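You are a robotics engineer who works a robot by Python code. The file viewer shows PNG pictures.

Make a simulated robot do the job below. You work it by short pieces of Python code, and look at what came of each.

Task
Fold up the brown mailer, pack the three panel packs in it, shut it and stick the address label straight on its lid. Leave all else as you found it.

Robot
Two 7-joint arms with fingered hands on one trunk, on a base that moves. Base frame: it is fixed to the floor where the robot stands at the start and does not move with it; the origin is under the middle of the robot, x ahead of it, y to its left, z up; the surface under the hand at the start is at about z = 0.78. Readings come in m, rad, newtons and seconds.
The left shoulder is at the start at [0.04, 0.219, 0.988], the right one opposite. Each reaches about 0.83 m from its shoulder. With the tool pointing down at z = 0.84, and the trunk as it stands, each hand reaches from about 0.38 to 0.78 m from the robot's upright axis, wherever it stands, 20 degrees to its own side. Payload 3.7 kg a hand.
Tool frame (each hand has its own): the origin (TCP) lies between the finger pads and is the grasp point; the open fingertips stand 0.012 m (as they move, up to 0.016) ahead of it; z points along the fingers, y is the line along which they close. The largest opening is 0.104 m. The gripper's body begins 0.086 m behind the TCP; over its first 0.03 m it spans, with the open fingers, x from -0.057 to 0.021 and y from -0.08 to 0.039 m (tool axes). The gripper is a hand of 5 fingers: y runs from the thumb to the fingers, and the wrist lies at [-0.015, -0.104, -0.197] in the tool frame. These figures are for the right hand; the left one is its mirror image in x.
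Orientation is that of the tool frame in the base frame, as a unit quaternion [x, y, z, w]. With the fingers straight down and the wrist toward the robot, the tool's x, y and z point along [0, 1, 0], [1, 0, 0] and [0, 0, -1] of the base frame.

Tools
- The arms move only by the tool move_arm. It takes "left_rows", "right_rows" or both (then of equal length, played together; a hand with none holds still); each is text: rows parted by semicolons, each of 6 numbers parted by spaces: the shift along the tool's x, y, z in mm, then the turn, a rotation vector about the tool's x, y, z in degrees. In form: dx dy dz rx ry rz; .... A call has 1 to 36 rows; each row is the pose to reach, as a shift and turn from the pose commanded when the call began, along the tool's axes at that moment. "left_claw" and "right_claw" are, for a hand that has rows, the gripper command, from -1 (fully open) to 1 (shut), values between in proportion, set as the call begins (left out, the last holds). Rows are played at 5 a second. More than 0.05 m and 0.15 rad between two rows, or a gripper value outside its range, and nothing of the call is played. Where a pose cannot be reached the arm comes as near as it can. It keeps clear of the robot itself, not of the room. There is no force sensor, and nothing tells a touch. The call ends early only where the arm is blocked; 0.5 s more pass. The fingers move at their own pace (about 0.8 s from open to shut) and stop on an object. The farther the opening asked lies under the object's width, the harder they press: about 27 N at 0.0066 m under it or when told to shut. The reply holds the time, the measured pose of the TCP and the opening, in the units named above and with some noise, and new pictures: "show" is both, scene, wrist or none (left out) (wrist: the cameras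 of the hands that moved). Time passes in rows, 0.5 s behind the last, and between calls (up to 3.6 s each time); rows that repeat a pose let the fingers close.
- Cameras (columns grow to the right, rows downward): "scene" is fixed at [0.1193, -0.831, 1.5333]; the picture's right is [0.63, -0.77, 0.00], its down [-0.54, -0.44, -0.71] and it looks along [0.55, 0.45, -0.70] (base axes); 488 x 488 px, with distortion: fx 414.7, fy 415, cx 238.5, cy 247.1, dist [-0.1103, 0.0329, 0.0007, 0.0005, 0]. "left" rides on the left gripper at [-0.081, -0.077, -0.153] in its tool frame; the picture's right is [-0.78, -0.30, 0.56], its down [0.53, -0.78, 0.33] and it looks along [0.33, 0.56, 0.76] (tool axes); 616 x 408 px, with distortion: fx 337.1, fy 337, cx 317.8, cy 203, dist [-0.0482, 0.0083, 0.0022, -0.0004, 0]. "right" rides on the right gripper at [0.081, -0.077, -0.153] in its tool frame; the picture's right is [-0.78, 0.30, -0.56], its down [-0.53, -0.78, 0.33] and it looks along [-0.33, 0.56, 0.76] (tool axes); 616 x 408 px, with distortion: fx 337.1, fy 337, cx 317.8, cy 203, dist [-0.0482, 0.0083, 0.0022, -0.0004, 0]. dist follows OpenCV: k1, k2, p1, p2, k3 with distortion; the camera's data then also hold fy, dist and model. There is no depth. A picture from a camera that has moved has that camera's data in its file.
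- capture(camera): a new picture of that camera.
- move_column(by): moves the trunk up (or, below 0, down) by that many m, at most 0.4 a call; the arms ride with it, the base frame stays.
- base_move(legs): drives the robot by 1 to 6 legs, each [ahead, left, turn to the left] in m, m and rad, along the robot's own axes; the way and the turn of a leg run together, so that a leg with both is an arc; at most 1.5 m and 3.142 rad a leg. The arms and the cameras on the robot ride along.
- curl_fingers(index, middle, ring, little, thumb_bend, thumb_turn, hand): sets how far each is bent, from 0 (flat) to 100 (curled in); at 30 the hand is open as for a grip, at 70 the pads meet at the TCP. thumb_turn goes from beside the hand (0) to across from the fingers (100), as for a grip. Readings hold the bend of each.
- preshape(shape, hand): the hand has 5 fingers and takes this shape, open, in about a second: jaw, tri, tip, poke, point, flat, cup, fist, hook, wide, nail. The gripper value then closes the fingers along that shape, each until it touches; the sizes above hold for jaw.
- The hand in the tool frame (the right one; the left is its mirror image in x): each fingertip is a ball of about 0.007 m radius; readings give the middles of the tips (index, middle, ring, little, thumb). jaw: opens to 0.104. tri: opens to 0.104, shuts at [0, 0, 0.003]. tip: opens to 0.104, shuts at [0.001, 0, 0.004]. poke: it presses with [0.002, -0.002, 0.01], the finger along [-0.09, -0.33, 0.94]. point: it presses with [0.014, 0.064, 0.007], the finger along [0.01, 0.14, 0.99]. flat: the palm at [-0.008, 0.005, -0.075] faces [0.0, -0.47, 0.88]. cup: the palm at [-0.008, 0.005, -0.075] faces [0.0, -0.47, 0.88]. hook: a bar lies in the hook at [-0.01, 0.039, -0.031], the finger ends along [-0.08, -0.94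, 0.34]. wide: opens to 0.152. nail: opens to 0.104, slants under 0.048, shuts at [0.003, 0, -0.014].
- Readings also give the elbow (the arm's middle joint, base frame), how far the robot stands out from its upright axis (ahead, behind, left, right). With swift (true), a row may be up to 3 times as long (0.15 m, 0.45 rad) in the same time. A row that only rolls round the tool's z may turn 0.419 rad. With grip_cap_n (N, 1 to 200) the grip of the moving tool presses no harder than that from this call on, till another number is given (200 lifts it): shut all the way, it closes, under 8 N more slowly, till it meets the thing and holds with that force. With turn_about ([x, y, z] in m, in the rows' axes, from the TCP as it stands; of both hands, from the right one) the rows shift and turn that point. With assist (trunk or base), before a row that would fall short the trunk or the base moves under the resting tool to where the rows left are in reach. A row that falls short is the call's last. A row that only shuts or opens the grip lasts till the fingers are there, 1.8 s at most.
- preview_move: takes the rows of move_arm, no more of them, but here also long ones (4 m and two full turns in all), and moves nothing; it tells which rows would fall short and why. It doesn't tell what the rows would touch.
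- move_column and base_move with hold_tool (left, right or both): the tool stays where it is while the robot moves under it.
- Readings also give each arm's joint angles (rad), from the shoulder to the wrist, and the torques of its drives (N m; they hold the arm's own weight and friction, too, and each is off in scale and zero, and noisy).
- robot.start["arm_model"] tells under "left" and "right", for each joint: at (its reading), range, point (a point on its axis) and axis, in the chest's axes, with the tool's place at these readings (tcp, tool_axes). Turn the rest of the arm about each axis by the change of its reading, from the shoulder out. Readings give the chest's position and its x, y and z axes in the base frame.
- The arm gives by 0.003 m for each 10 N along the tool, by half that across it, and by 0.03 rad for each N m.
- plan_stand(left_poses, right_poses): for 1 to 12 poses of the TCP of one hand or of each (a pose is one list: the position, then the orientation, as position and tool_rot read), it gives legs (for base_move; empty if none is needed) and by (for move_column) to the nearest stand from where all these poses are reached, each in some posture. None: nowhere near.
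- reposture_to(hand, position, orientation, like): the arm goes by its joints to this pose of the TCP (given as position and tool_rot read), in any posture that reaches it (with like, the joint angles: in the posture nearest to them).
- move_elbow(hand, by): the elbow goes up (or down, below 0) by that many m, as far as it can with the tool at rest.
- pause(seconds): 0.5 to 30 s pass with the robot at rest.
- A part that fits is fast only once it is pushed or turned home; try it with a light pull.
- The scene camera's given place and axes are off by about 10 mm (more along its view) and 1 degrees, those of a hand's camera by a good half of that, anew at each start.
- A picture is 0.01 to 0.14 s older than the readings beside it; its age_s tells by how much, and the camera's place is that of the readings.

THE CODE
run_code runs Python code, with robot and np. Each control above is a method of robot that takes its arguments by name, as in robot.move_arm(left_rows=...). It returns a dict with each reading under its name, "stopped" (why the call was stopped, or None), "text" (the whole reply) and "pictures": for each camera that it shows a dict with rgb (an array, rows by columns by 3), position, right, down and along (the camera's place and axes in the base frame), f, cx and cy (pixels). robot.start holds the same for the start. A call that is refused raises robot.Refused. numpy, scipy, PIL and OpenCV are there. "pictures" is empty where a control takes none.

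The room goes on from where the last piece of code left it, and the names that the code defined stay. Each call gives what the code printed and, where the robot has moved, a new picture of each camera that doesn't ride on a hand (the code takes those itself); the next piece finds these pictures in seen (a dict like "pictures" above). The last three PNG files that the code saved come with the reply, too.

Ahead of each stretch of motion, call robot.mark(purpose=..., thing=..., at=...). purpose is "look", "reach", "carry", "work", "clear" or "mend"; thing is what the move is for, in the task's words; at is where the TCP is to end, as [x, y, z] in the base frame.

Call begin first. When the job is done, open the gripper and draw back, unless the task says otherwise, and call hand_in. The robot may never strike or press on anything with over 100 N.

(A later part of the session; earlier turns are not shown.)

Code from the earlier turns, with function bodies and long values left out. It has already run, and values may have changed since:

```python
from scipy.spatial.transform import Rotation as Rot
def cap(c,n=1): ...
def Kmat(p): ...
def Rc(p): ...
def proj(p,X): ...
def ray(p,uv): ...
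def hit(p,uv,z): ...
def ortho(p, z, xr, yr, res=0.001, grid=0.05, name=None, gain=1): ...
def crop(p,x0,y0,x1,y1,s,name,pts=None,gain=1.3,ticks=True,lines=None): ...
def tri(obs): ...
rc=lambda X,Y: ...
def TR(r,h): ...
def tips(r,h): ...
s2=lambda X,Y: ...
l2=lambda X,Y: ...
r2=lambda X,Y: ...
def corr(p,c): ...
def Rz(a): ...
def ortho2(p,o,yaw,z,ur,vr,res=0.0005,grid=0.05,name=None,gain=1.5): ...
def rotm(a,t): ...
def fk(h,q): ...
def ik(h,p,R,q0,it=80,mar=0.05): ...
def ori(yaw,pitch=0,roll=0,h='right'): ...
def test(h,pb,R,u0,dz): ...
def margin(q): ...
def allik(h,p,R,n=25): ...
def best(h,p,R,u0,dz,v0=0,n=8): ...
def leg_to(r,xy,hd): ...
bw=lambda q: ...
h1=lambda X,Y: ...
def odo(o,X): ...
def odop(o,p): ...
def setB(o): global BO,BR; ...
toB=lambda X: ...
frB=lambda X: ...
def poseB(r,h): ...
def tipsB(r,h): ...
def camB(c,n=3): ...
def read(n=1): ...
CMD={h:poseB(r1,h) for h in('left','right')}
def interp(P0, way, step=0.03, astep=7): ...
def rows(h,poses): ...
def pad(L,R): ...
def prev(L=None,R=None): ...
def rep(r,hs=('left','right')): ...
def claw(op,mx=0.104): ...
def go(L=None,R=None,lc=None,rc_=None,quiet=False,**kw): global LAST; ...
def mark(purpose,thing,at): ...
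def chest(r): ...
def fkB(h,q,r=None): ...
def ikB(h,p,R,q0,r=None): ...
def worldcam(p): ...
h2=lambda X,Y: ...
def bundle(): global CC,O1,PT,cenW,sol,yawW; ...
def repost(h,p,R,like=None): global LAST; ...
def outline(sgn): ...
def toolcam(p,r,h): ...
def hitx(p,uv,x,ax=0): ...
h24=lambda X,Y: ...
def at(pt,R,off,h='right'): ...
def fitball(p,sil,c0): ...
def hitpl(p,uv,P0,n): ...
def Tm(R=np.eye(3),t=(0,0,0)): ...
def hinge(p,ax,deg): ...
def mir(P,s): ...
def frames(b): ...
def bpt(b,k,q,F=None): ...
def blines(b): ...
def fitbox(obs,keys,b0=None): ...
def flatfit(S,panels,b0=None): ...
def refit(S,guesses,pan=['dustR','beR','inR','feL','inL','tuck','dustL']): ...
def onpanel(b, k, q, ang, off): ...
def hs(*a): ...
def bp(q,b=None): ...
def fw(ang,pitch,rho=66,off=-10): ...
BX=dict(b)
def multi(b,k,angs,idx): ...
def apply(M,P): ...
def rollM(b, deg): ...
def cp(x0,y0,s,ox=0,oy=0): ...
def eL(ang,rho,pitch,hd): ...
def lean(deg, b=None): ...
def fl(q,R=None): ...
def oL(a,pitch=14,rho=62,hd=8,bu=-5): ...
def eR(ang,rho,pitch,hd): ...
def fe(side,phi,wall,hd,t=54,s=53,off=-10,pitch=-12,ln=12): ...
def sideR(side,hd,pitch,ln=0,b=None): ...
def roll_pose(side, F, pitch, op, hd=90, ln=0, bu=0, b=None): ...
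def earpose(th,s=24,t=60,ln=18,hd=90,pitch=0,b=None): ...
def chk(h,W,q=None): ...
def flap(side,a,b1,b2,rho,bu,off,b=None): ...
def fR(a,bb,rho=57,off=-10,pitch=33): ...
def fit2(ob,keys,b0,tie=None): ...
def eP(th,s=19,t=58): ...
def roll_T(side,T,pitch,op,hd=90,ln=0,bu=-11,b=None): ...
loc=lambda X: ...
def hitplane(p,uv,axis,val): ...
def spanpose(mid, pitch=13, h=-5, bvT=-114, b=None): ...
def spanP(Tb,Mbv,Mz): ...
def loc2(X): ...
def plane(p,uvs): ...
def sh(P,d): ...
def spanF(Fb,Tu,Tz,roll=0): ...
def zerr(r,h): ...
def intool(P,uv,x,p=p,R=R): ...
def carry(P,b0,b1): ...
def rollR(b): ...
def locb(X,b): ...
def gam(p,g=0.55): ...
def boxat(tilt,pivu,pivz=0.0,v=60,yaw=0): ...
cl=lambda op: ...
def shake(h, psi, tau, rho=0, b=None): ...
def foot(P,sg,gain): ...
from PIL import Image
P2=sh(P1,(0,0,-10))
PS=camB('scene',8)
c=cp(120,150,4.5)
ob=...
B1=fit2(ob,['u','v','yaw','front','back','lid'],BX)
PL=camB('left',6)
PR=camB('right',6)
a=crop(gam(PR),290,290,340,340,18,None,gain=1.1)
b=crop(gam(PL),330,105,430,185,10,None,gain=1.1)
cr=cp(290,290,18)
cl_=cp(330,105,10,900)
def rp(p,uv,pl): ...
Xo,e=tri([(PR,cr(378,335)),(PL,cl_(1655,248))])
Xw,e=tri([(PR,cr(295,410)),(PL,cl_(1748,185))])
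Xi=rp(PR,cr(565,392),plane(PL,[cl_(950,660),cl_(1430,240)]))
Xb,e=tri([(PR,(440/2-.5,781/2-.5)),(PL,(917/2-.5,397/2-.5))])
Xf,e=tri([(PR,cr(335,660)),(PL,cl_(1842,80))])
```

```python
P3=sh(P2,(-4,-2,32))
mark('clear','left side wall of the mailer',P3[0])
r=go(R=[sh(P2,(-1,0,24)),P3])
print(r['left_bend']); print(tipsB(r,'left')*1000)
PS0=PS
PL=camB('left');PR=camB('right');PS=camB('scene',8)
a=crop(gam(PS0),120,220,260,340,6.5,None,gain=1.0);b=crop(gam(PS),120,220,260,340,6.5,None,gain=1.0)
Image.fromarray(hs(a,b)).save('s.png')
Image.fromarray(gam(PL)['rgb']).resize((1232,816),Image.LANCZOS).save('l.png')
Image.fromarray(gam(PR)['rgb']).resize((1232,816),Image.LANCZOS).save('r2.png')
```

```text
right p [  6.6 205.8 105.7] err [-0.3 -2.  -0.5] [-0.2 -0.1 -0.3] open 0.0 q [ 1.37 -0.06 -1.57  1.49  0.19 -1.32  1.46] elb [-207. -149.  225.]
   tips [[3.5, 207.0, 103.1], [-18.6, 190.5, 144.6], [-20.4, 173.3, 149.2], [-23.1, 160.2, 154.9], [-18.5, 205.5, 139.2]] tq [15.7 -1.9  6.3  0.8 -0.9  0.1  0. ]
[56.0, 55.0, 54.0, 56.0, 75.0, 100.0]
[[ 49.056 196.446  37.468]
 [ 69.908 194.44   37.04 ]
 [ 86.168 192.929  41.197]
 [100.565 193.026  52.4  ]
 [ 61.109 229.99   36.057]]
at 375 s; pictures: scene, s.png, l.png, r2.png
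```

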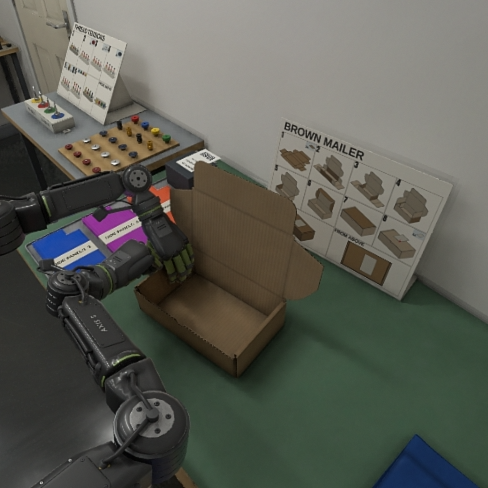

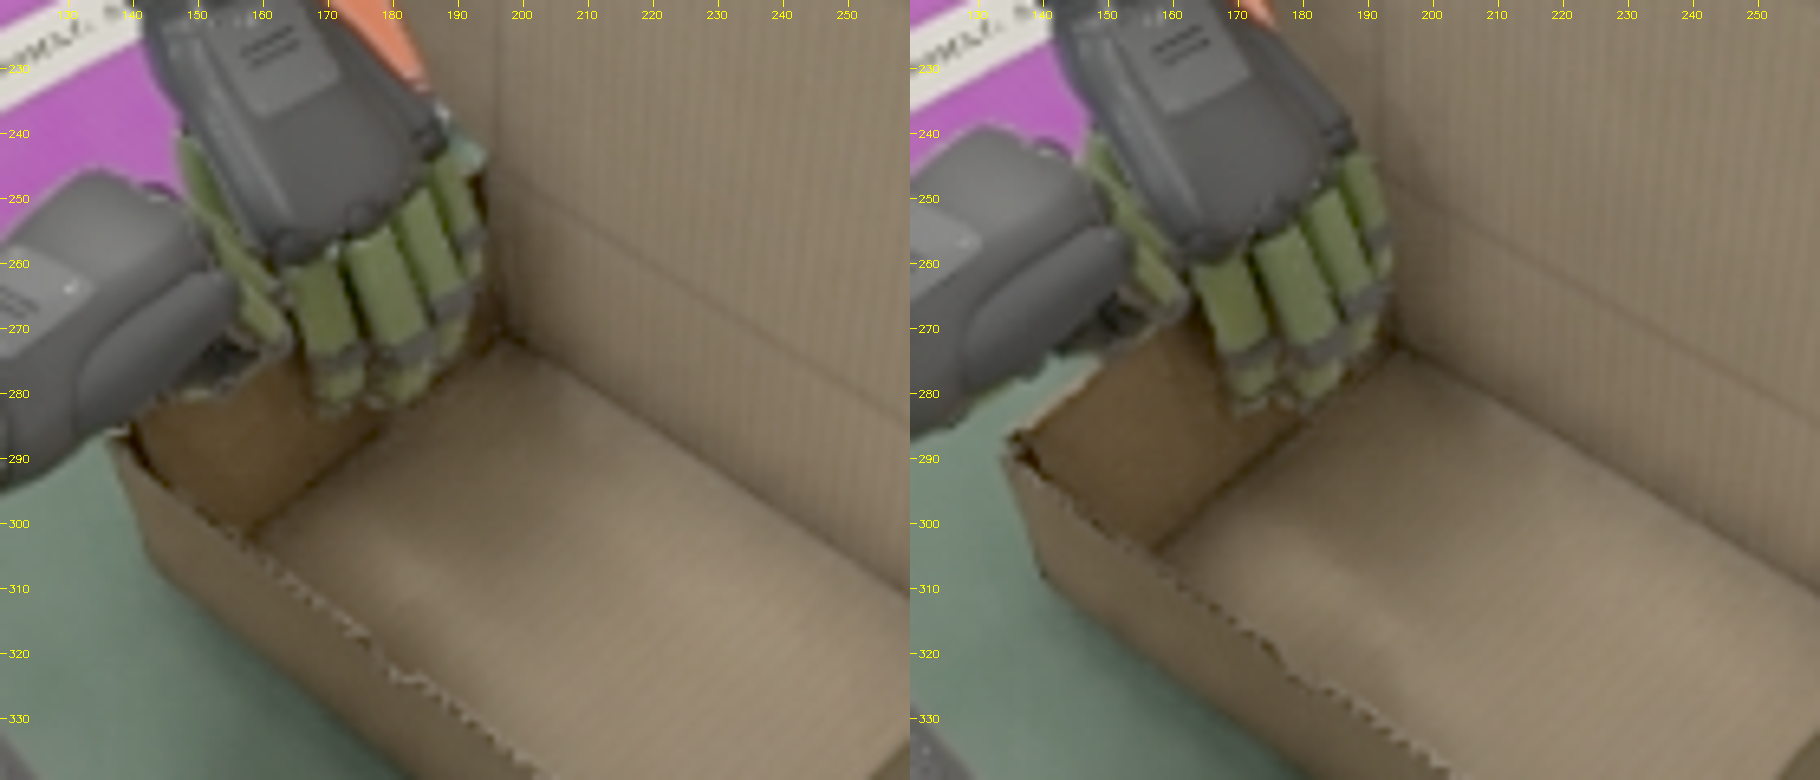

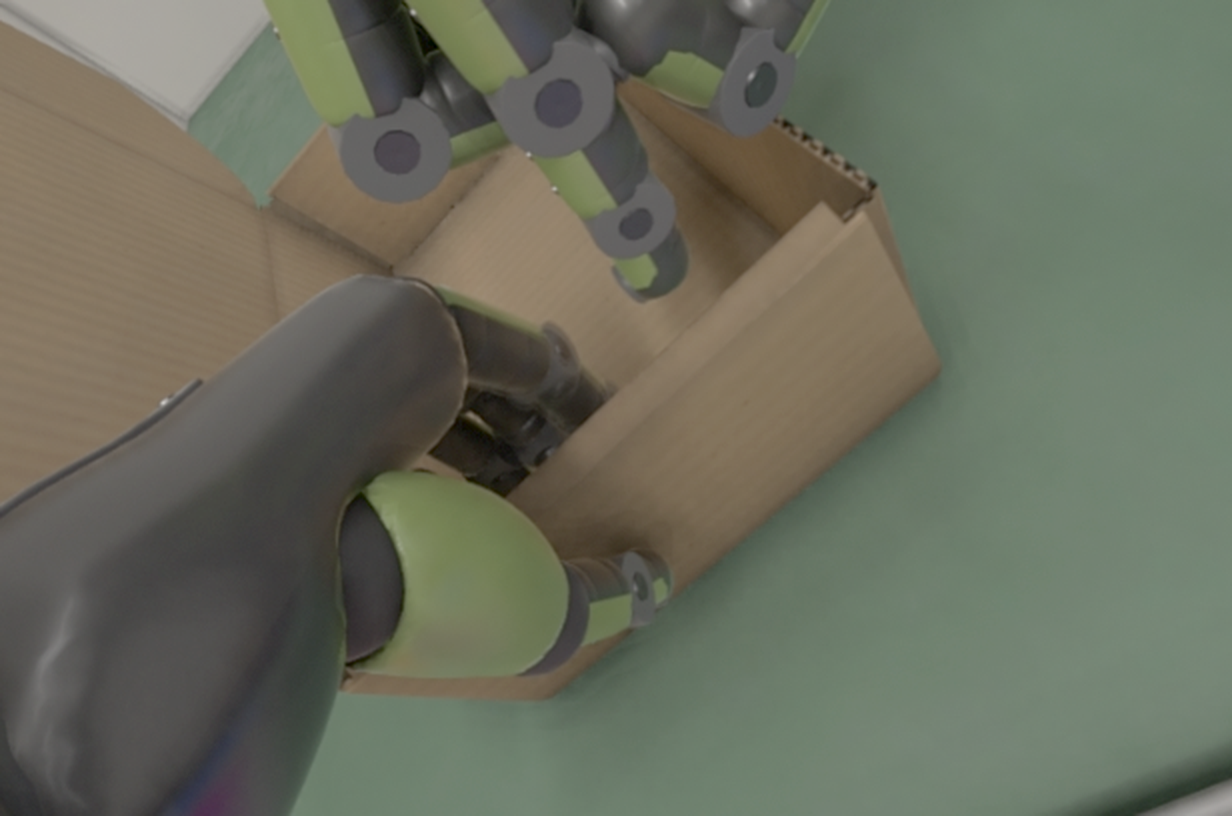

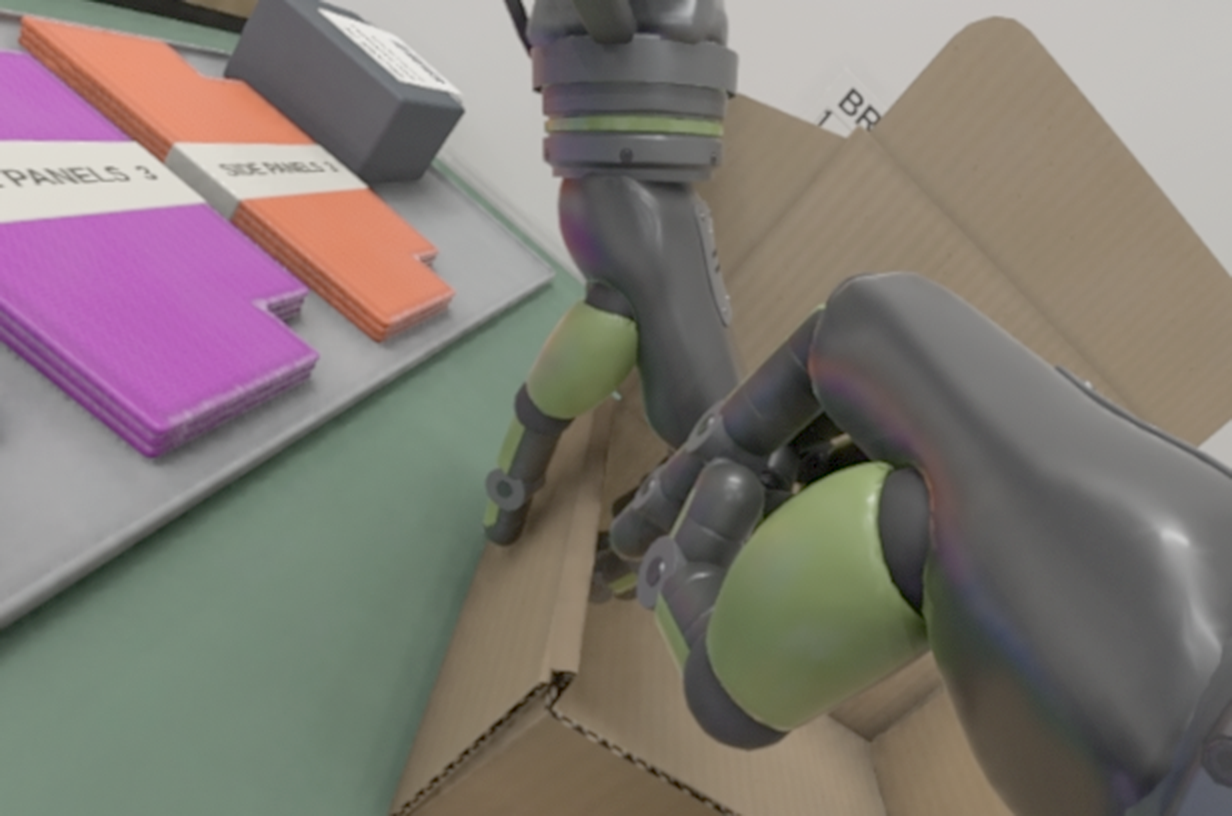

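```python
mark('mend','left side wall of the mailer',sh(P3,(0,0,-40))[0])
r=robot.preshape(shape='fist',hand='right');LAST=r
print(r['right_bend'],r['right_fingertips'])
r=go(L=[CMD['left']]*5,lc=1,grip_cap_n=8)
print(r['left_bend'],r['left_shape'])
PL=camB('left');PR=camB('right');PS=camB('scene',8)
crop(gam(PS),100,220,260,350,6.5,'s.png',gain=1.0)
crop(gam(PL),150,0,500,260,3.5,'l.png',gain=1.0)
Image.fromarray(gam(PR)['rgb']).resize((1232,816),Image.LANCZOS).save('r2.png')
```

```text
[73.0, 49.0, 44.0, 40.0, 87.0, 27.0] [[0.0081, 0.0135, -0.0122], [-0.0101, 0.034, 0.003], [-0.0293, 0.0416, 0.0], [-0.0533, 0.0477, -0.0188], [0.0404, 0.041, -0.0321]]
left p [ 66.7 227.   52.1] err [ 7.8  5.1 12.6] [-1.4  2.2  2.6] open 0.0142 q [ 1.45  0.38 -1.37  0.46  2.08 -1.51 -1.49] elb [-210.  349.  253.]
   tips [[61.4, 204.1, 49.3], [77.8, 205.5, 49.2], [93.3, 207.6, 52.6], [109.2, 206.9, 63.5], [66.1, 226.4, 49.8]] tq [18.8  1.1  1.9  1.5  1.2 -0.1 -0.1]
[58.0, 59.0, 61.0, 60.0, 73.0, 100.0] wide
at 378 s; pictures: scene, s.png, l.png, r2.png
```

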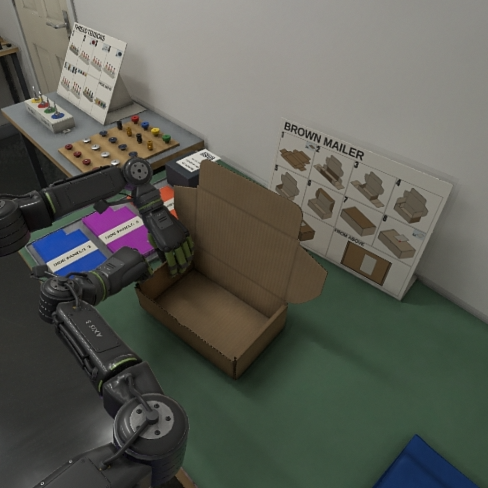

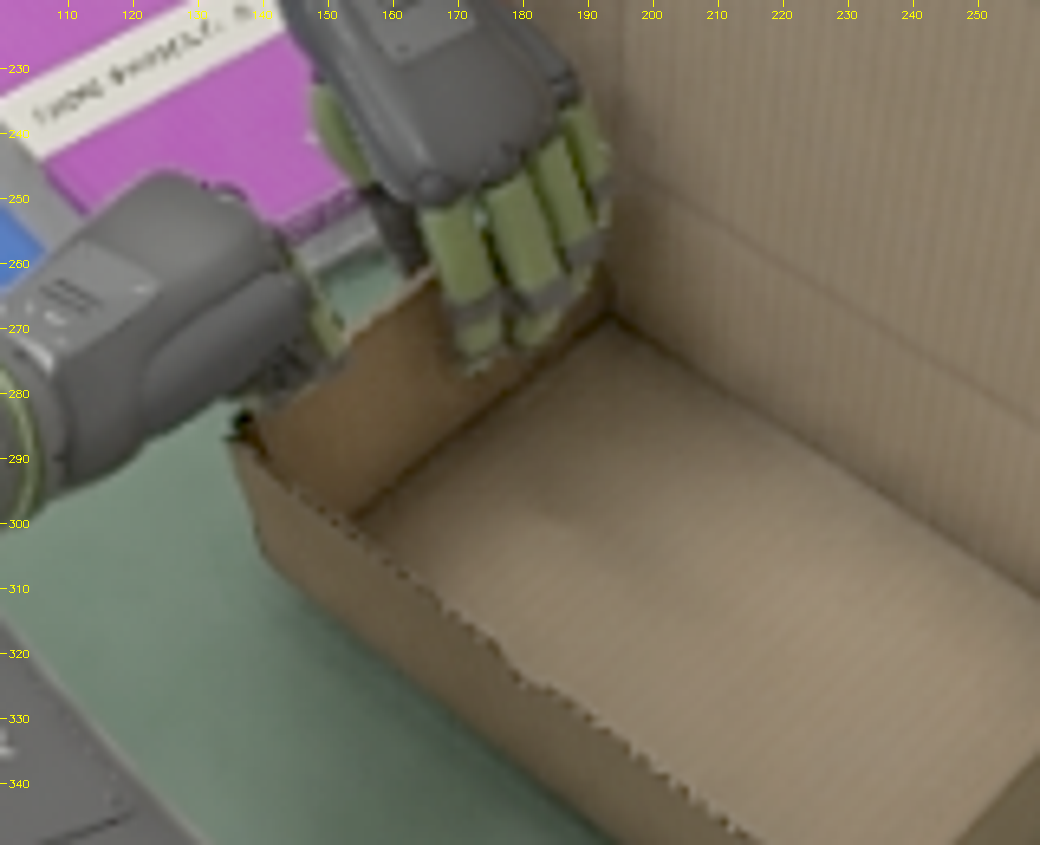

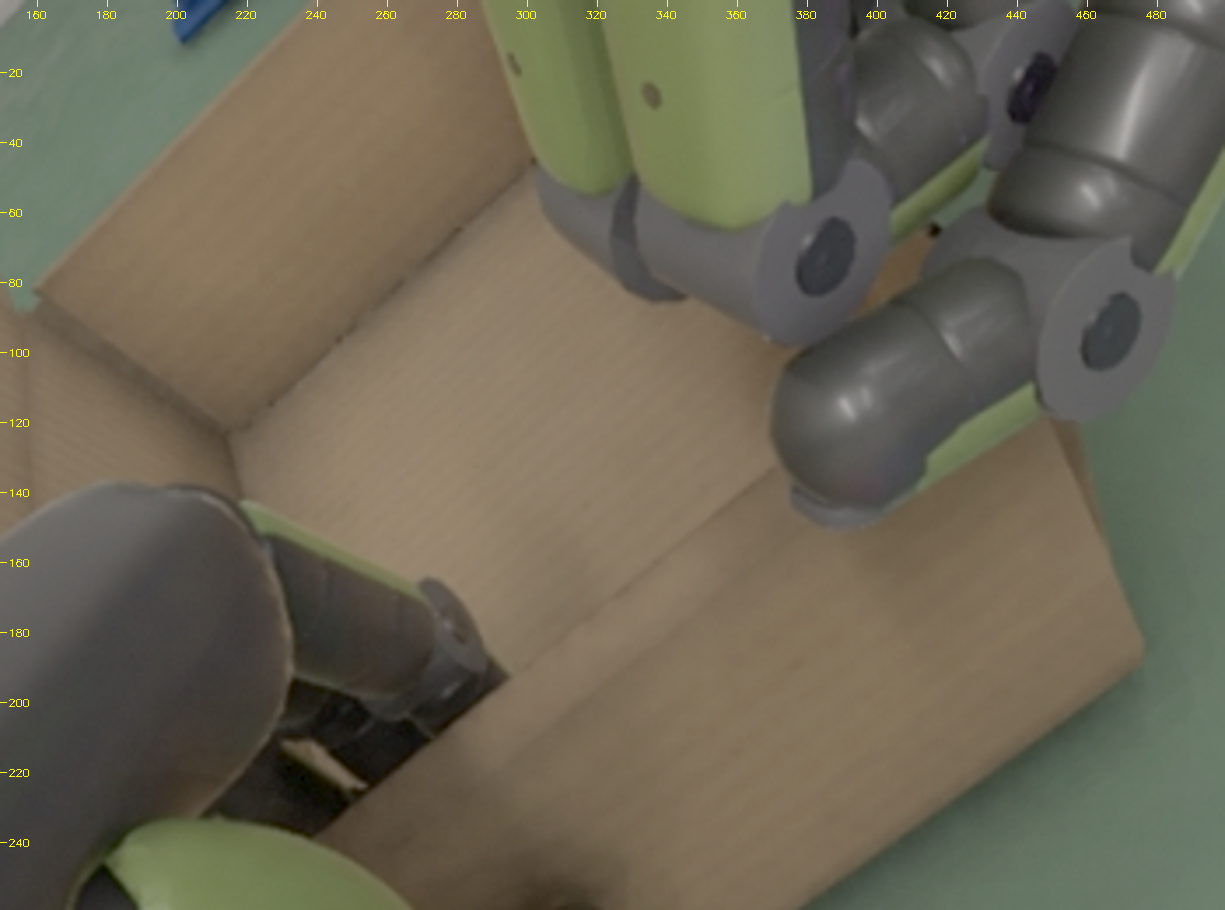

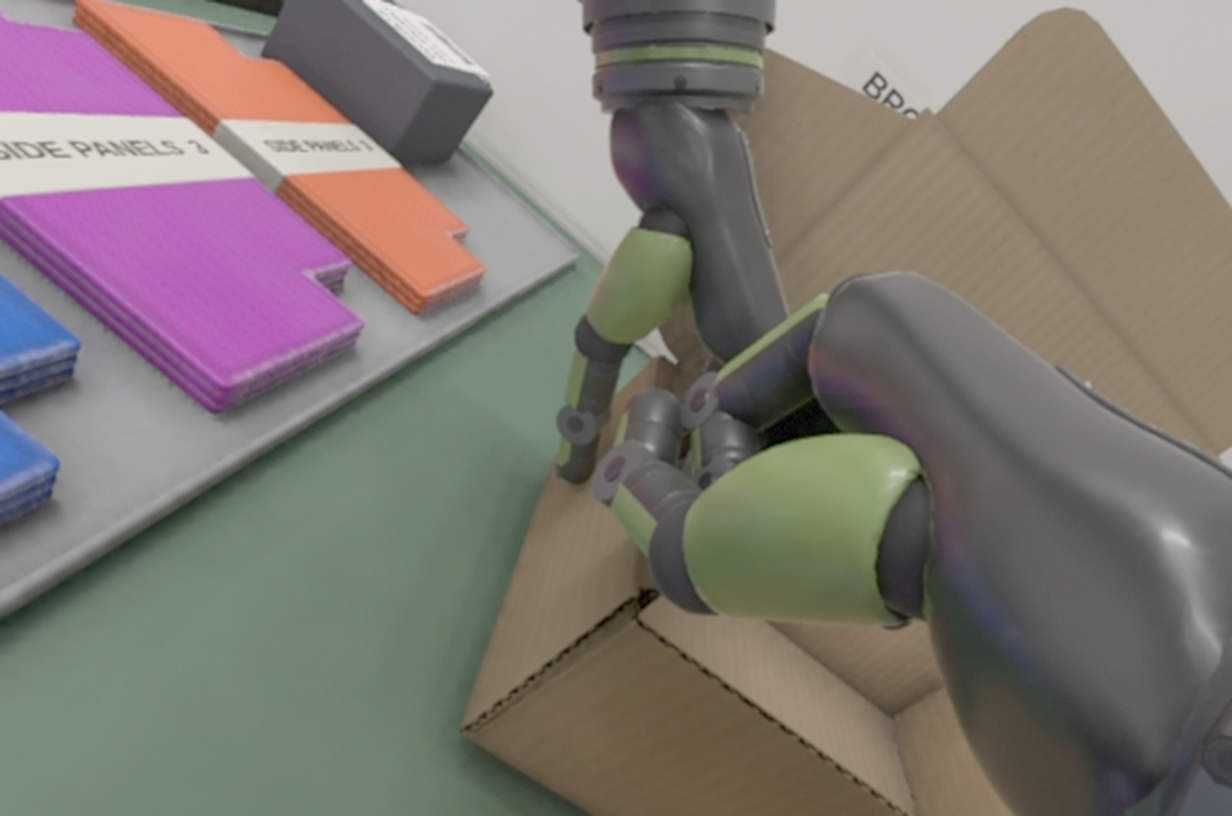

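```python
print(LAST['text'])
for h in ('left','right'): print(h,poseB(LAST,h)[0]*1000,CMD[h][0]*1000, np.degrees(Rot.from_matrix(poseB(LAST,h)[1]@CMD[h][1].T).as_rotvec())); print(tipsB(LAST,h)*1000)
```

```text
t: 377.6
left_position: [0.5333, -0.2722, 0.8365]
left_tool_rot: [0.997, -0.062, -0.021, 0.029]
left_opening: 0.0142
left_shape: wide
left_bend: [58.0, 59.0, 61.0, 60.0, 73.0, 100.0]
left_fingertips: [[-0.0054, 0.0226, 0.0044], [0.011, 0.0215, 0.0038], [0.0263, 0.0198, -0.0003], [0.0418, 0.0214, -0.0117], [-0.0005, 0.0005, 0.0024]]
left_joint angles: [1.45, 0.375, -1.367, 0.463, 2.084, -1.51, -1.489]
left_joint torques: [18.82, 1.13, 1.94, 1.46, 1.23, -0.06, -0.13]
left_elbow: [0.2756, -0.1131, 1.0376]
right_position: [0.4535, -0.2803, 0.8769]
right_tool_rot: [0.643, 0.722, 0.19, 0.171]
right_opening: 0.0
right_shape: fist
right_bend: [100.0, 100.0, 100.0, 100.0, 86.0, 84.0]
right_fingertips: [[0.0045, -0.0057, -0.0568], [-0.01, -0.0069, -0.0565], [-0.0253, -0.0105, -0.0618], [-0.0369, -0.0105, -0.0676], [0.0201, 0.0181, -0.0196]]
right_joint angles: [1.344, -0.065, -1.571, 1.531, 0.19, -1.356, 1.468]
right_joint torques: [15.11, -2.16, 6.06, 1.09, -1.07, 0.13, 0.06]
right_elbow: [0.211, -0.6063, 1.0036]
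left joints allow a turn about the tool's z of: [0.0, -3.316]
trunk travel left (down, up): [-0.311, 0.161]
robot x, y, heading: [-0.1049, -0.3768, -0.144]
stands out: [0.683, 0.393, 0.383, 0.275]
chest position: [-0.1028, -0.3775, 1.0724]
chest axes: [[0.9892, -0.1468, -0.0029], [0.1468, 0.9892, -0.0015], [0.0031, 0.001, 1.0]]
left [ 66.669 227.017  52.146] [ 58.895 221.923  39.5  ] [-1.448  2.21   2.601]
[[ 61.447 204.124  49.331]
 [ 77.84  205.466  49.234]
 [ 93.255 207.606  52.635]
 [109.194 206.901  63.509]
 [ 66.087 226.365  49.801]]
right [-11.257 208.015  92.546] [  6.928 207.795 106.243] [-0.488  1.3    0.037]
[[-44.39  204.222 139.095]
 [-41.627 189.957 138.278]
 [-43.365 173.713 141.146]
 [-43.241 161.777 146.218]
 [-10.449 229.054 118.478]]
at 378 s; pictures: none, as the robot has not moved
```

```python
for kw in [dict(left_rows='0 0 0 0 0 0'),dict(right_rows='0 0 0 0 0 0'),dict(left_rows='0 0 0 0 0 0',right_rows='0 0 0 0 0 0')]:
    p=robot.preview_move(**kw); print(p['text']); print({k:v for k,v in p.items() if k not in('text',)} if False else '')
for h in('left','right'): print([ (round(j['at'],2),j['range']) for j in robot.start['arm_model'][h]['joints']] if 'joints' in robot.start['arm_model'][h] else robot.start['arm_model'][h])
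```

```text
every row is in reach
left fingertips at the last pose, as now bent (base frame): [[0.524, -0.295, 0.833], [0.541, -0.296, 0.833], [0.557, -0.295, 0.836], [0.572, -0.299, 0.848], [0.533, -0.272, 0.834]]

every row is in reach
right fingertips at the last pose, as now bent (base frame): [[0.421, -0.279, 0.924], [0.422, -0.294, 0.924], [0.418, -0.309, 0.927], [0.417, -0.321, 0.931], [0.458, -0.259, 0.904]]

every row is in reach
left fingertips at the last pose, as now bent (base frame): [[0.524, -0.295, 0.833], [0.541, -0.296, 0.833], [0.557, -0.295, 0.836], [0.572, -0.299, 0.848], [0.533, -0.272, 0.834]]
right fingertips at the last pose, as now bent (base frame): [[0.421, -0.279, 0.924], [0.422, -0.294, 0.924], [0.418, -0.309, 0.927], [0.417, -0.321, 0.931], [0.458, -0.259, 0.904]]

{'at': [1.75091, -0.03491, -0.80809, 1.00548, 0.72641, -1.86523, 0.71768], 'range': [[-1.15192, 2.96706], [-0.40143, 2.56563], [-2.56563, 2.56563], [0.03491, 2.51327], [-2.86234, 2.86234], [-2.00713, 2.00713], [-3.00197, 3.00197]], 'point': [[0.039, 0.1525, 0.0003], [0.039, 0.221, 0.0002], [0.1325, 0.2177, 0.0173], [0.3478, 0.1956, 0.0709], [0.4035, 0.144, 0.1292], [0.4833, 0.019, 0.2622], [0.5164, 0.0189, 0.2183]], 'axis': [[0.0, -1.0, 0.0019], [-0.1801, 0.0019, 0.9836], [-0.983, 0.0346, -0.1801], [0.1065, -0.6919, -0.7141], [-0.4005, 0.6275, -0.6677], [-0.5248, -0.7544, -0.3942], [-0.6026, 0.0022, 0.798]], 'slides': [False, False, False, False, False, False, False], 'tcp': [0.5879, 0.0035, 0.0651], 'tool_axes': [[0.0, 1.0, -0.0028], [1.0, 0.0, 0.001], [0.001, -0.0028, -1.0]]}
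{'at': [0.14067, 2.11796, 0.4482, 1.80554, 2.01097, -1.35438, 0.44192], 'range': [[-1.15192, 2.96706], [-0.40143, 2.56563], [-2.56563, 2.56563], [0.03491, 2.51327], [-2.86234, 2.86234], [-2.00713, 2.00713], [-3.00197, 3.00197]], 'point': [[0.039, -0.1487, 0.0009], [0.039, -0.2172, 0.001], [0.032, -0.2984, 0.0502], [0.0325, -0.4833, 0.1748], [0.1131, -0.4596, 0.2208], [0.2792, -0.3763, 0.2924], [0.3123, -0.3764, 0.2485]], 'axis': [[0.0, -1.0, 0.0019], [-0.99, -0.0003, -0.1412], [-0.0735, -0.853, 0.5167], [-0.5376, 0.4703, 0.6999], [0.834, 0.4186, 0.3594], [0.3412, -0.9033, 0.2603], [0.6026, -0.0024, -0.7981]], 'slides': [False, False, False, False, False, False, False], 'tcp': [0.3838, -0.3618, 0.0952], 'tool_axes': [[0.0001, 1.0, -0.0029], [1.0, -0.0001, 0.0009], [0.0009, -0.0029, -1.0]]}
at 378 s; pictures: scene
```

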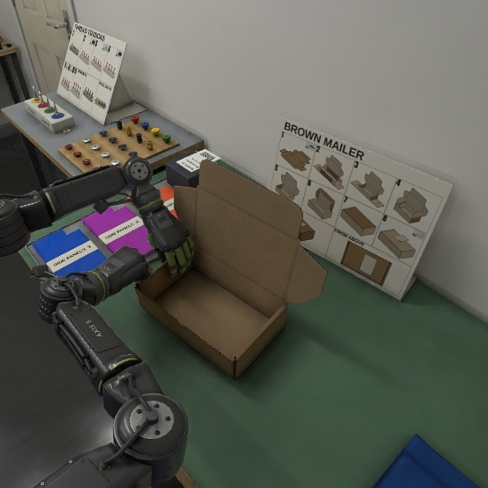

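```python
def resync(h):
    p=robot.preview_move(**{h+'_rows':'0 0 0 0 0 0'})['text']
    import re
    T=np.array(eval(p[p.index('(base frame):')+13:].split('\n')[0].strip().split(']]')[0]+']]'))
    d=(toB(T)-tipsB(LAST,h)).mean(0); P=poseB(LAST,h); CMD[h]=(P[0]+d,P[1]); print(h,'cmd-meas',d*1000)
resync('left');resync('right')
c=cp(150,0,3.5); c2=lambda x,y:(x/2-.5,y/2-.5)
PRp=poseB(LAST,'right')
for n,a,b in [('idxPIP',c(826,257),c2(700,402)),('thIP',c(1110,330),c2(615,470)),('idxDIP',c(1031,90),c2(707,476)),('thtip',c(850,425),c2(655,420))]:
    X,e=tri([(PL,a),(PR,b)]); print(n,X*1000,'tool',PRp[1].T@(X-PRp[0])*1000,e)
X,e=tri([(PL,c(1143,655)),(PR,c2(463,733))]); print('FL bottom',X*1000,e)
crop(gam(PR),260,170,400,320,7,'r.png',gain=1.1)
crop(gam(PS),120,150,340,390,4.5,'s.png',gain=1.0)
```

```text
left cmd-meas [-0.268 -0.428 -0.456]
right cmd-meas [0.972 0.667 1.003]
idxPIP [-13.675 223.648 133.94 ] tool [ 15.634  21.845 -35.244] [array([-0.5, -0.6]), array([-0.5,  0.1])]
thIP [-31.59  229.797 113.388] tool [ 26.124  -2.04  -25.213] [array([-0.4, -0.4]), array([-0.4, -0. ])]
idxDIP [-35.795 214.876 129.249] tool [ 12.69   -1.004 -42.829] [array([-1.2, -1.5]), array([-1.3,  0.2])]
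thtip [ -8.044 227.881 119.774] tool [ 18.36   20.507 -19.717] [array([-0.8, -0.9]), array([-0.7,  0. ])]
FL bottom [-28.97  205.567   7.629] [array([-0.3, -0.3]), array([-0.4, -0. ])]
at 378 s; pictures: scene, r.png, s.png
```

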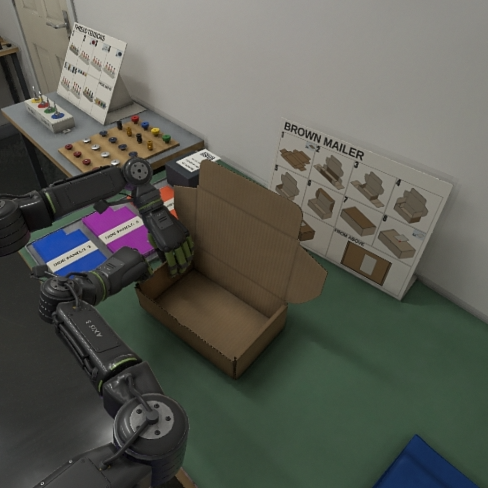

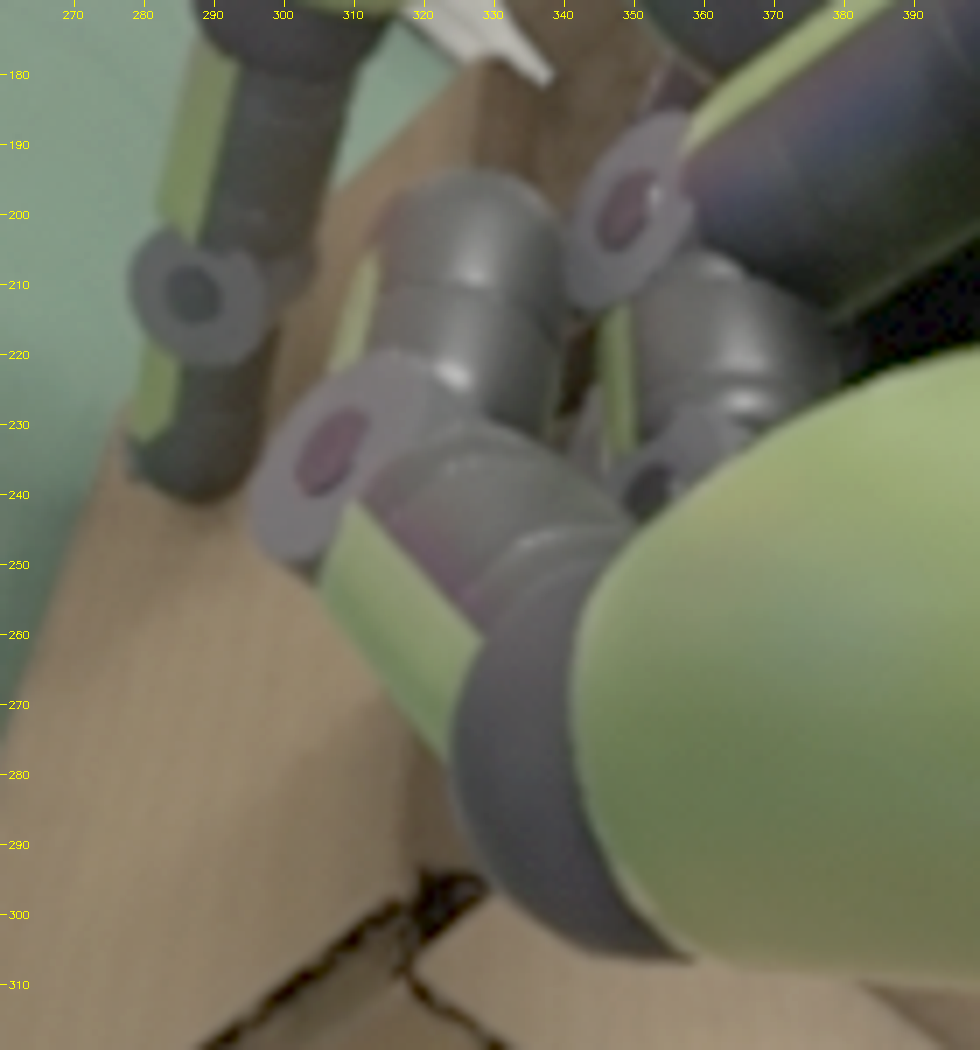

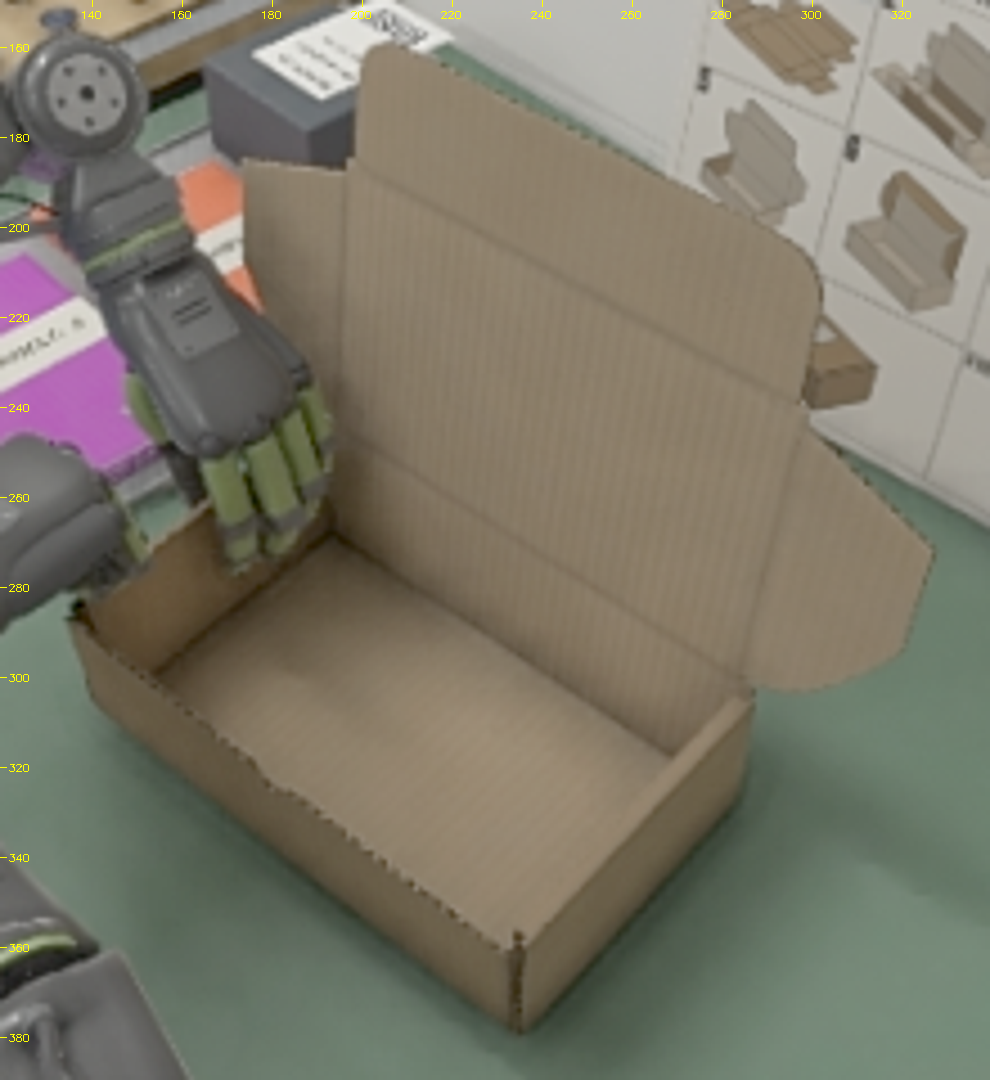

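```python
RL0=sideR('L',90,2,0,dict(BX,yaw=0))
PLn=(np.array([66.4,226,42])/1000,RL0)
Rf=ori(16,27,12,'right'); KN=np.array([-10.3,-2,-41])/1000
PF=at(np.array([-7.9,199,87+9])/1000,Rf,KN,'right')
print(PF[0]*1000)
for n,t in dict(thIP=(19,-2,-25),thMCP=(10,-32,-45),thtip=(18.4,20.5,-19.7),idxDIP=(5.5,-1,-42.8),midPIP=(-10,22,-34),ringDIP=(-26,-5,-46),litDIP=(-39,-6,-53)).items(): print(n,(PF[0]+Rf@np.array(t)/1000)*1000)
Lr=interp(CMD['left'],[(PLn[0],PLn[1],2)]); Rr=interp(CMD['right'],[(PF[0],PF[1],4)])
prev(Lr,Rr)
```

```text
[  5.253 222.12   63.083]
thIP [-12.545 230.943  87.483]
thMCP [-42.388 208.902  89.627]
thtip [  8.901 237.629  92.968]
idxDIP [-13.402 213.11  100.95 ]
midPIP [ 15.135 207.424 100.851]
ringDIP [ -6.66  182.298  96.087]
litDIP [ -5.419 167.912  99.326]
every row is in reach
left fingertips at the last pose, as now bent (base frame): [[0.524, -0.295, 0.823], [0.541, -0.296, 0.823], [0.557, -0.296, 0.827], [0.571, -0.3, 0.839], [0.533, -0.273, 0.824]]
right fingertips at the last pose, as now bent (base frame): [[0.442, -0.28, 0.895], [0.445, -0.295, 0.892], [0.443, -0.311, 0.892], [0.444, -0.323, 0.894], [0.475, -0.253, 0.877]]
at 378 s; pictures: scene
```

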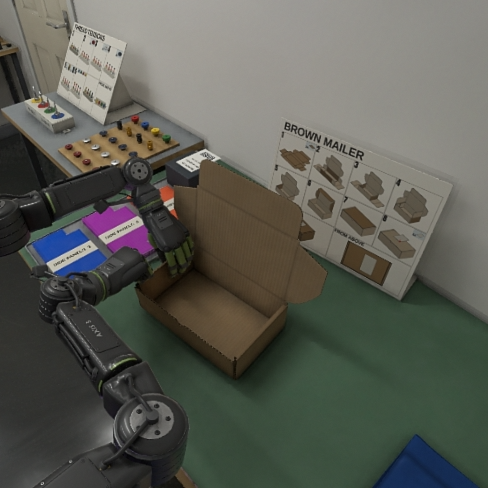

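```python
d=ray(PR,[c2(690,548)])[0]; 
for s in (0.10,0.11,0.12,0.13): 
    X=PR['position']+d*s; t=PRp[1].T@(X-PRp[0])*1000; print(t, np.linalg.norm(t-np.array([19,-2,-25])))
Rf=ori(6,27,14,'right')
PF=at(np.array([-7.5,198.5,87+10])/1000,Rf,KN,'right')
for n,t in dict(thIP=(19,-2,-25),thMCP=(15,-28,-42),thtip=(18.4,20.5,-19.7),idxDIP=(5.5,-1,-42.8),midPIP=(-10,22,-34),ringDIP=(-26,-5,-46),litDIP=(-39,-6,-53)).items(): print(n,(PF[0]+Rf@np.array(t)/1000)*1000)
Rr=interp(CMD['right'],[(PF[0],PF[1],4)])
prev(Lr,Rr)
mark('mend','left side wall of the mailer',PF[0])
r=go(L=Lr,R=Rr)
PL=camB('left');PR=camB('right');PS=camB('scene',8)
crop(gam(PS),100,220,260,350,6.5,'s.png',gain=1.0)
crop(gam(PL),200,20,520,260,4,'l.png',gain=1.0)
crop(gam(PR),200,130,440,400,4,'r.png',gain=1.1)
```

```text
[ 33.555 -36.857 -77.979] 65.06618215042182
[ 28.628 -32.781 -70.29 ] 55.60033676807095
[ 23.701 -28.705 -62.602] 46.359323094863406
[ 18.774 -24.63  -54.914] 37.50968177557585
thIP [ -7.067 231.024  89.483]
thMCP [-36.282 219.915  91.514]
thtip [ 15.185 234.066  94.986]
idxDIP [-10.685 213.142 102.416]
midPIP [ 16.593 203.028 101.909]
ringDIP [ -8.915 181.817  96.577]
litDIP [ -9.952 167.322  99.372]
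every row is in reach
left fingertips at the last pose, as now bent (base frame): [[0.524, -0.295, 0.823], [0.541, -0.296, 0.823], [0.557, -0.296, 0.827], [0.571, -0.3, 0.839], [0.533, -0.273, 0.824]]
right fingertips at the last pose, as now bent (base frame): [[0.444, -0.279, 0.896], [0.444, -0.294, 0.893], [0.44, -0.309, 0.892], [0.439, -0.322, 0.894], [0.481, -0.257, 0.879]]
left p [ 66.9 226.9  41.5] err [ 0.5  0.9 -0.5] [-0.2 -0.2 -0.1] open 0.014 q [ 1.43  0.42 -1.37  0.57  2.06 -1.45 -1.48] elb [-211.  362.  248.]
   tips [[60.9, 205.2, 40.3], [77.8, 204.8, 39.5], [94.0, 208.2, 42.7], [108.6, 205.9, 54.2], [66.4, 226.4, 39.2]] tq [18.6  1.5  2.5  1.2  1.2  0.  -0.1]
right p [  8.6 219.6  63.8] err [-0.4 -0.7 -0.8] [-0.1 -0.   0.3] open 0.0 q [ 1.25 -0.05 -1.53  1.43  0.14 -1.19  1.61] elb [-213. -154.  188.]
   tips [[-20.8, 207.0, 111.3], [-18.6, 193.1, 107.4], [-20.6, 176.7, 107.1], [-20.5, 163.9, 109.6], [12.3, 234.8, 93.3]] tq [15.1 -2.4  6.2  1.8 -1.1  0.4  0.1]
at 379 s; pictures: scene, s.png, l.png, r.png
```

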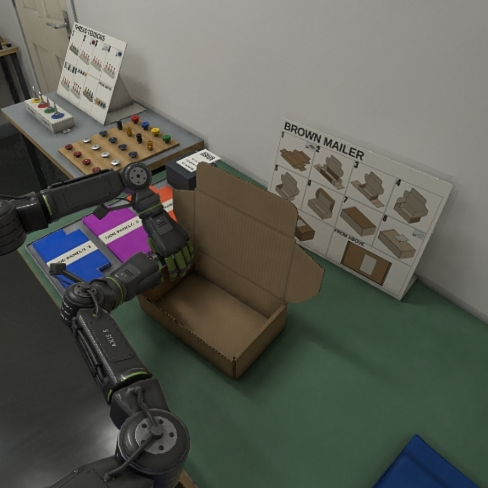

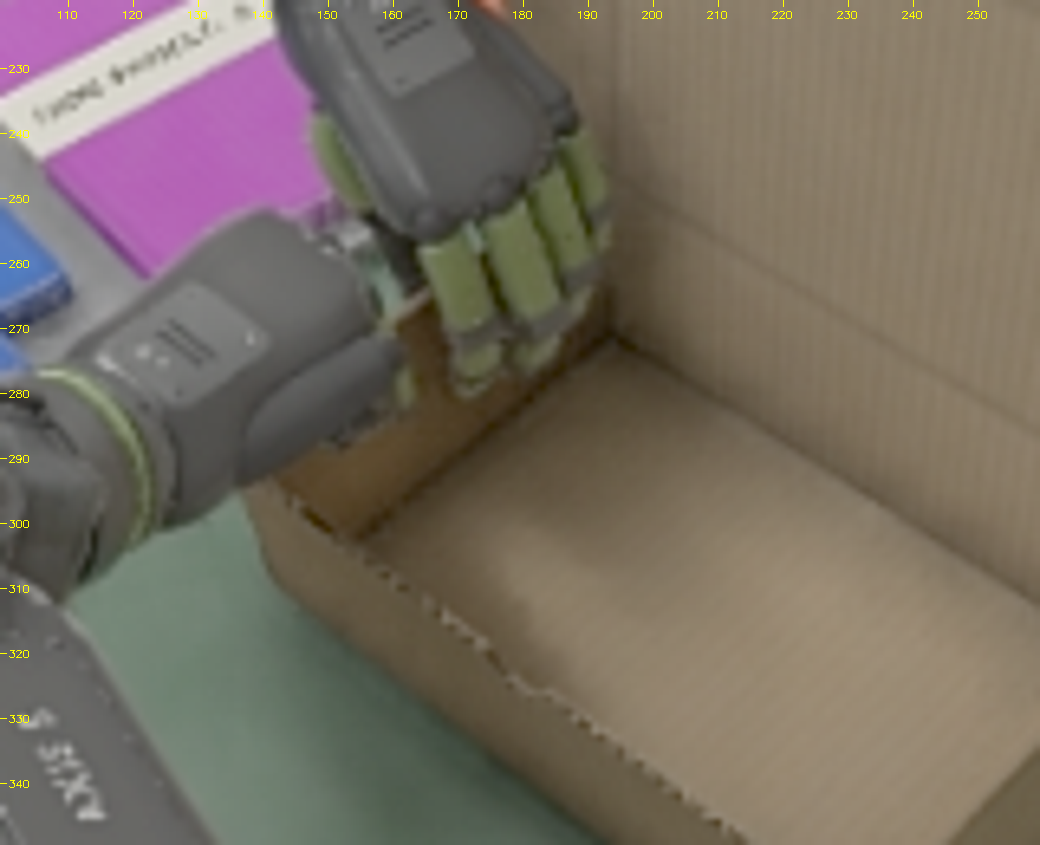

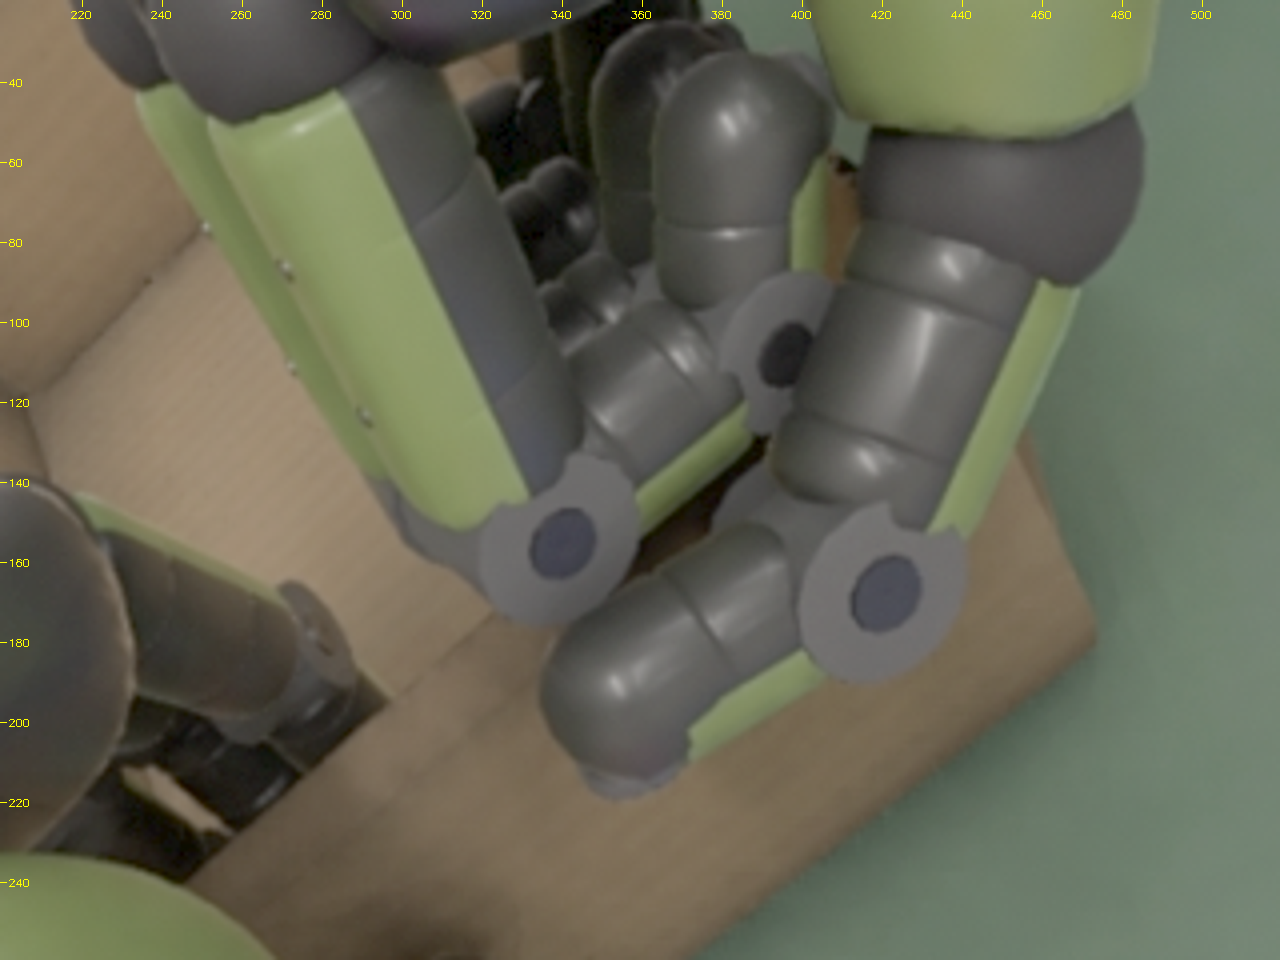

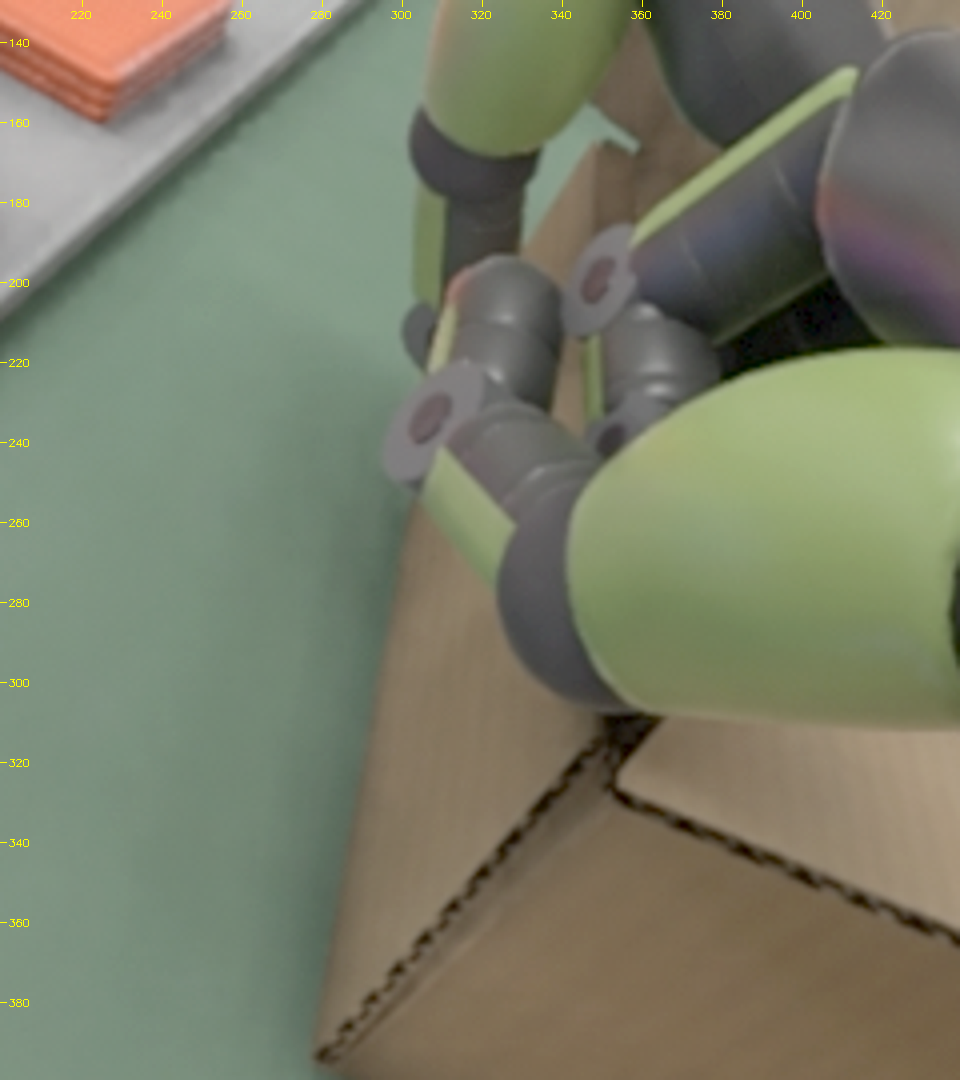

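```python
cL=cp(200,20,4); cR=cp(200,130,4)
X,e=tri([(PL,cL(1098,645)),(PR,cR(315,1060))]); print('FL bottom',X*1000,e)
E=hit(PL,[cL(190,880),cL(490,615)],0.0796)*1000; print('inner edge',E, np.degrees(np.arctan2(E[0,1]-E[1,1],E[0,0]-E[1,0])))
E2=hit(PL,[cL(690,958),cL(1098,645)],-0.002)*1000; print('outer foot',E2, np.degrees(np.arctan2(E2[0,1]-E2[1,1],E2[0,0]-E2[1,0])))
P=poseB(LAST,'right'); K=(P[0]+P[1]@KN)*1000; print('knuckle',K,'edge v there',E[1,1]+(K[0]-E[1,0])*(E[0,1]-E[1,1])/(E[0,0]-E[1,0]))
print(hit(PR,[cR(612,785)],0.075)*1000, hit(PR,[cR(600,738)],0.0766)*1000, hit(PR,[cR(600,143)],0.0766)*1000)
for n,a,b in [('idxPIP',cL(563,543),cR(598,280)),('thIP',cL(886,594),cR(430,420)),('idxDIP',cL(785,355),cR(612,438))]:
    X,e=tri([(PL,a),(PR,b)]); print(n,X*1000,'tool',P[1].T@(X-P[0])*1000,e)
```

```text
FL bottom [-27.654 206.053  -3.053] [array([-1.6, -1.2]), array([-2. ,  0.2])]
inner edge [[ 77.647 213.196  79.6  ]
 [ 28.268 206.37   79.6  ]] 7.870008977165923
outer foot [[ 48.776 218.316  -2.   ]
 [-27.911 207.793  -2.   ]] 7.81266609004534
knuckle [ -7.788 197.763  96.186] edge v there 201.38618533486184
[[-31.43  200.669  75.   ]] [[-27.465 203.708  76.6  ]] [[138.672 227.034  76.6  ]]
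idxPIP [  9.734 228.184 107.822] tool [ 17.404  21.781 -35.102] [array([-2. , -1.7]), array([-1.7,  0.5])]
thIP [ -9.332 238.443  90.066] tool [ 27.478  -2.161 -24.646] [array([-2.1, -1.7]), array([-1.9,  0.3])]
idxDIP [-13.502 220.327 102.535] tool [ 13.789  -1.966 -42.354] [array([-2.5, -2.1]), array([-2.4,  0.6])]
at 379 s; pictures: none, as the robot has not moved
```

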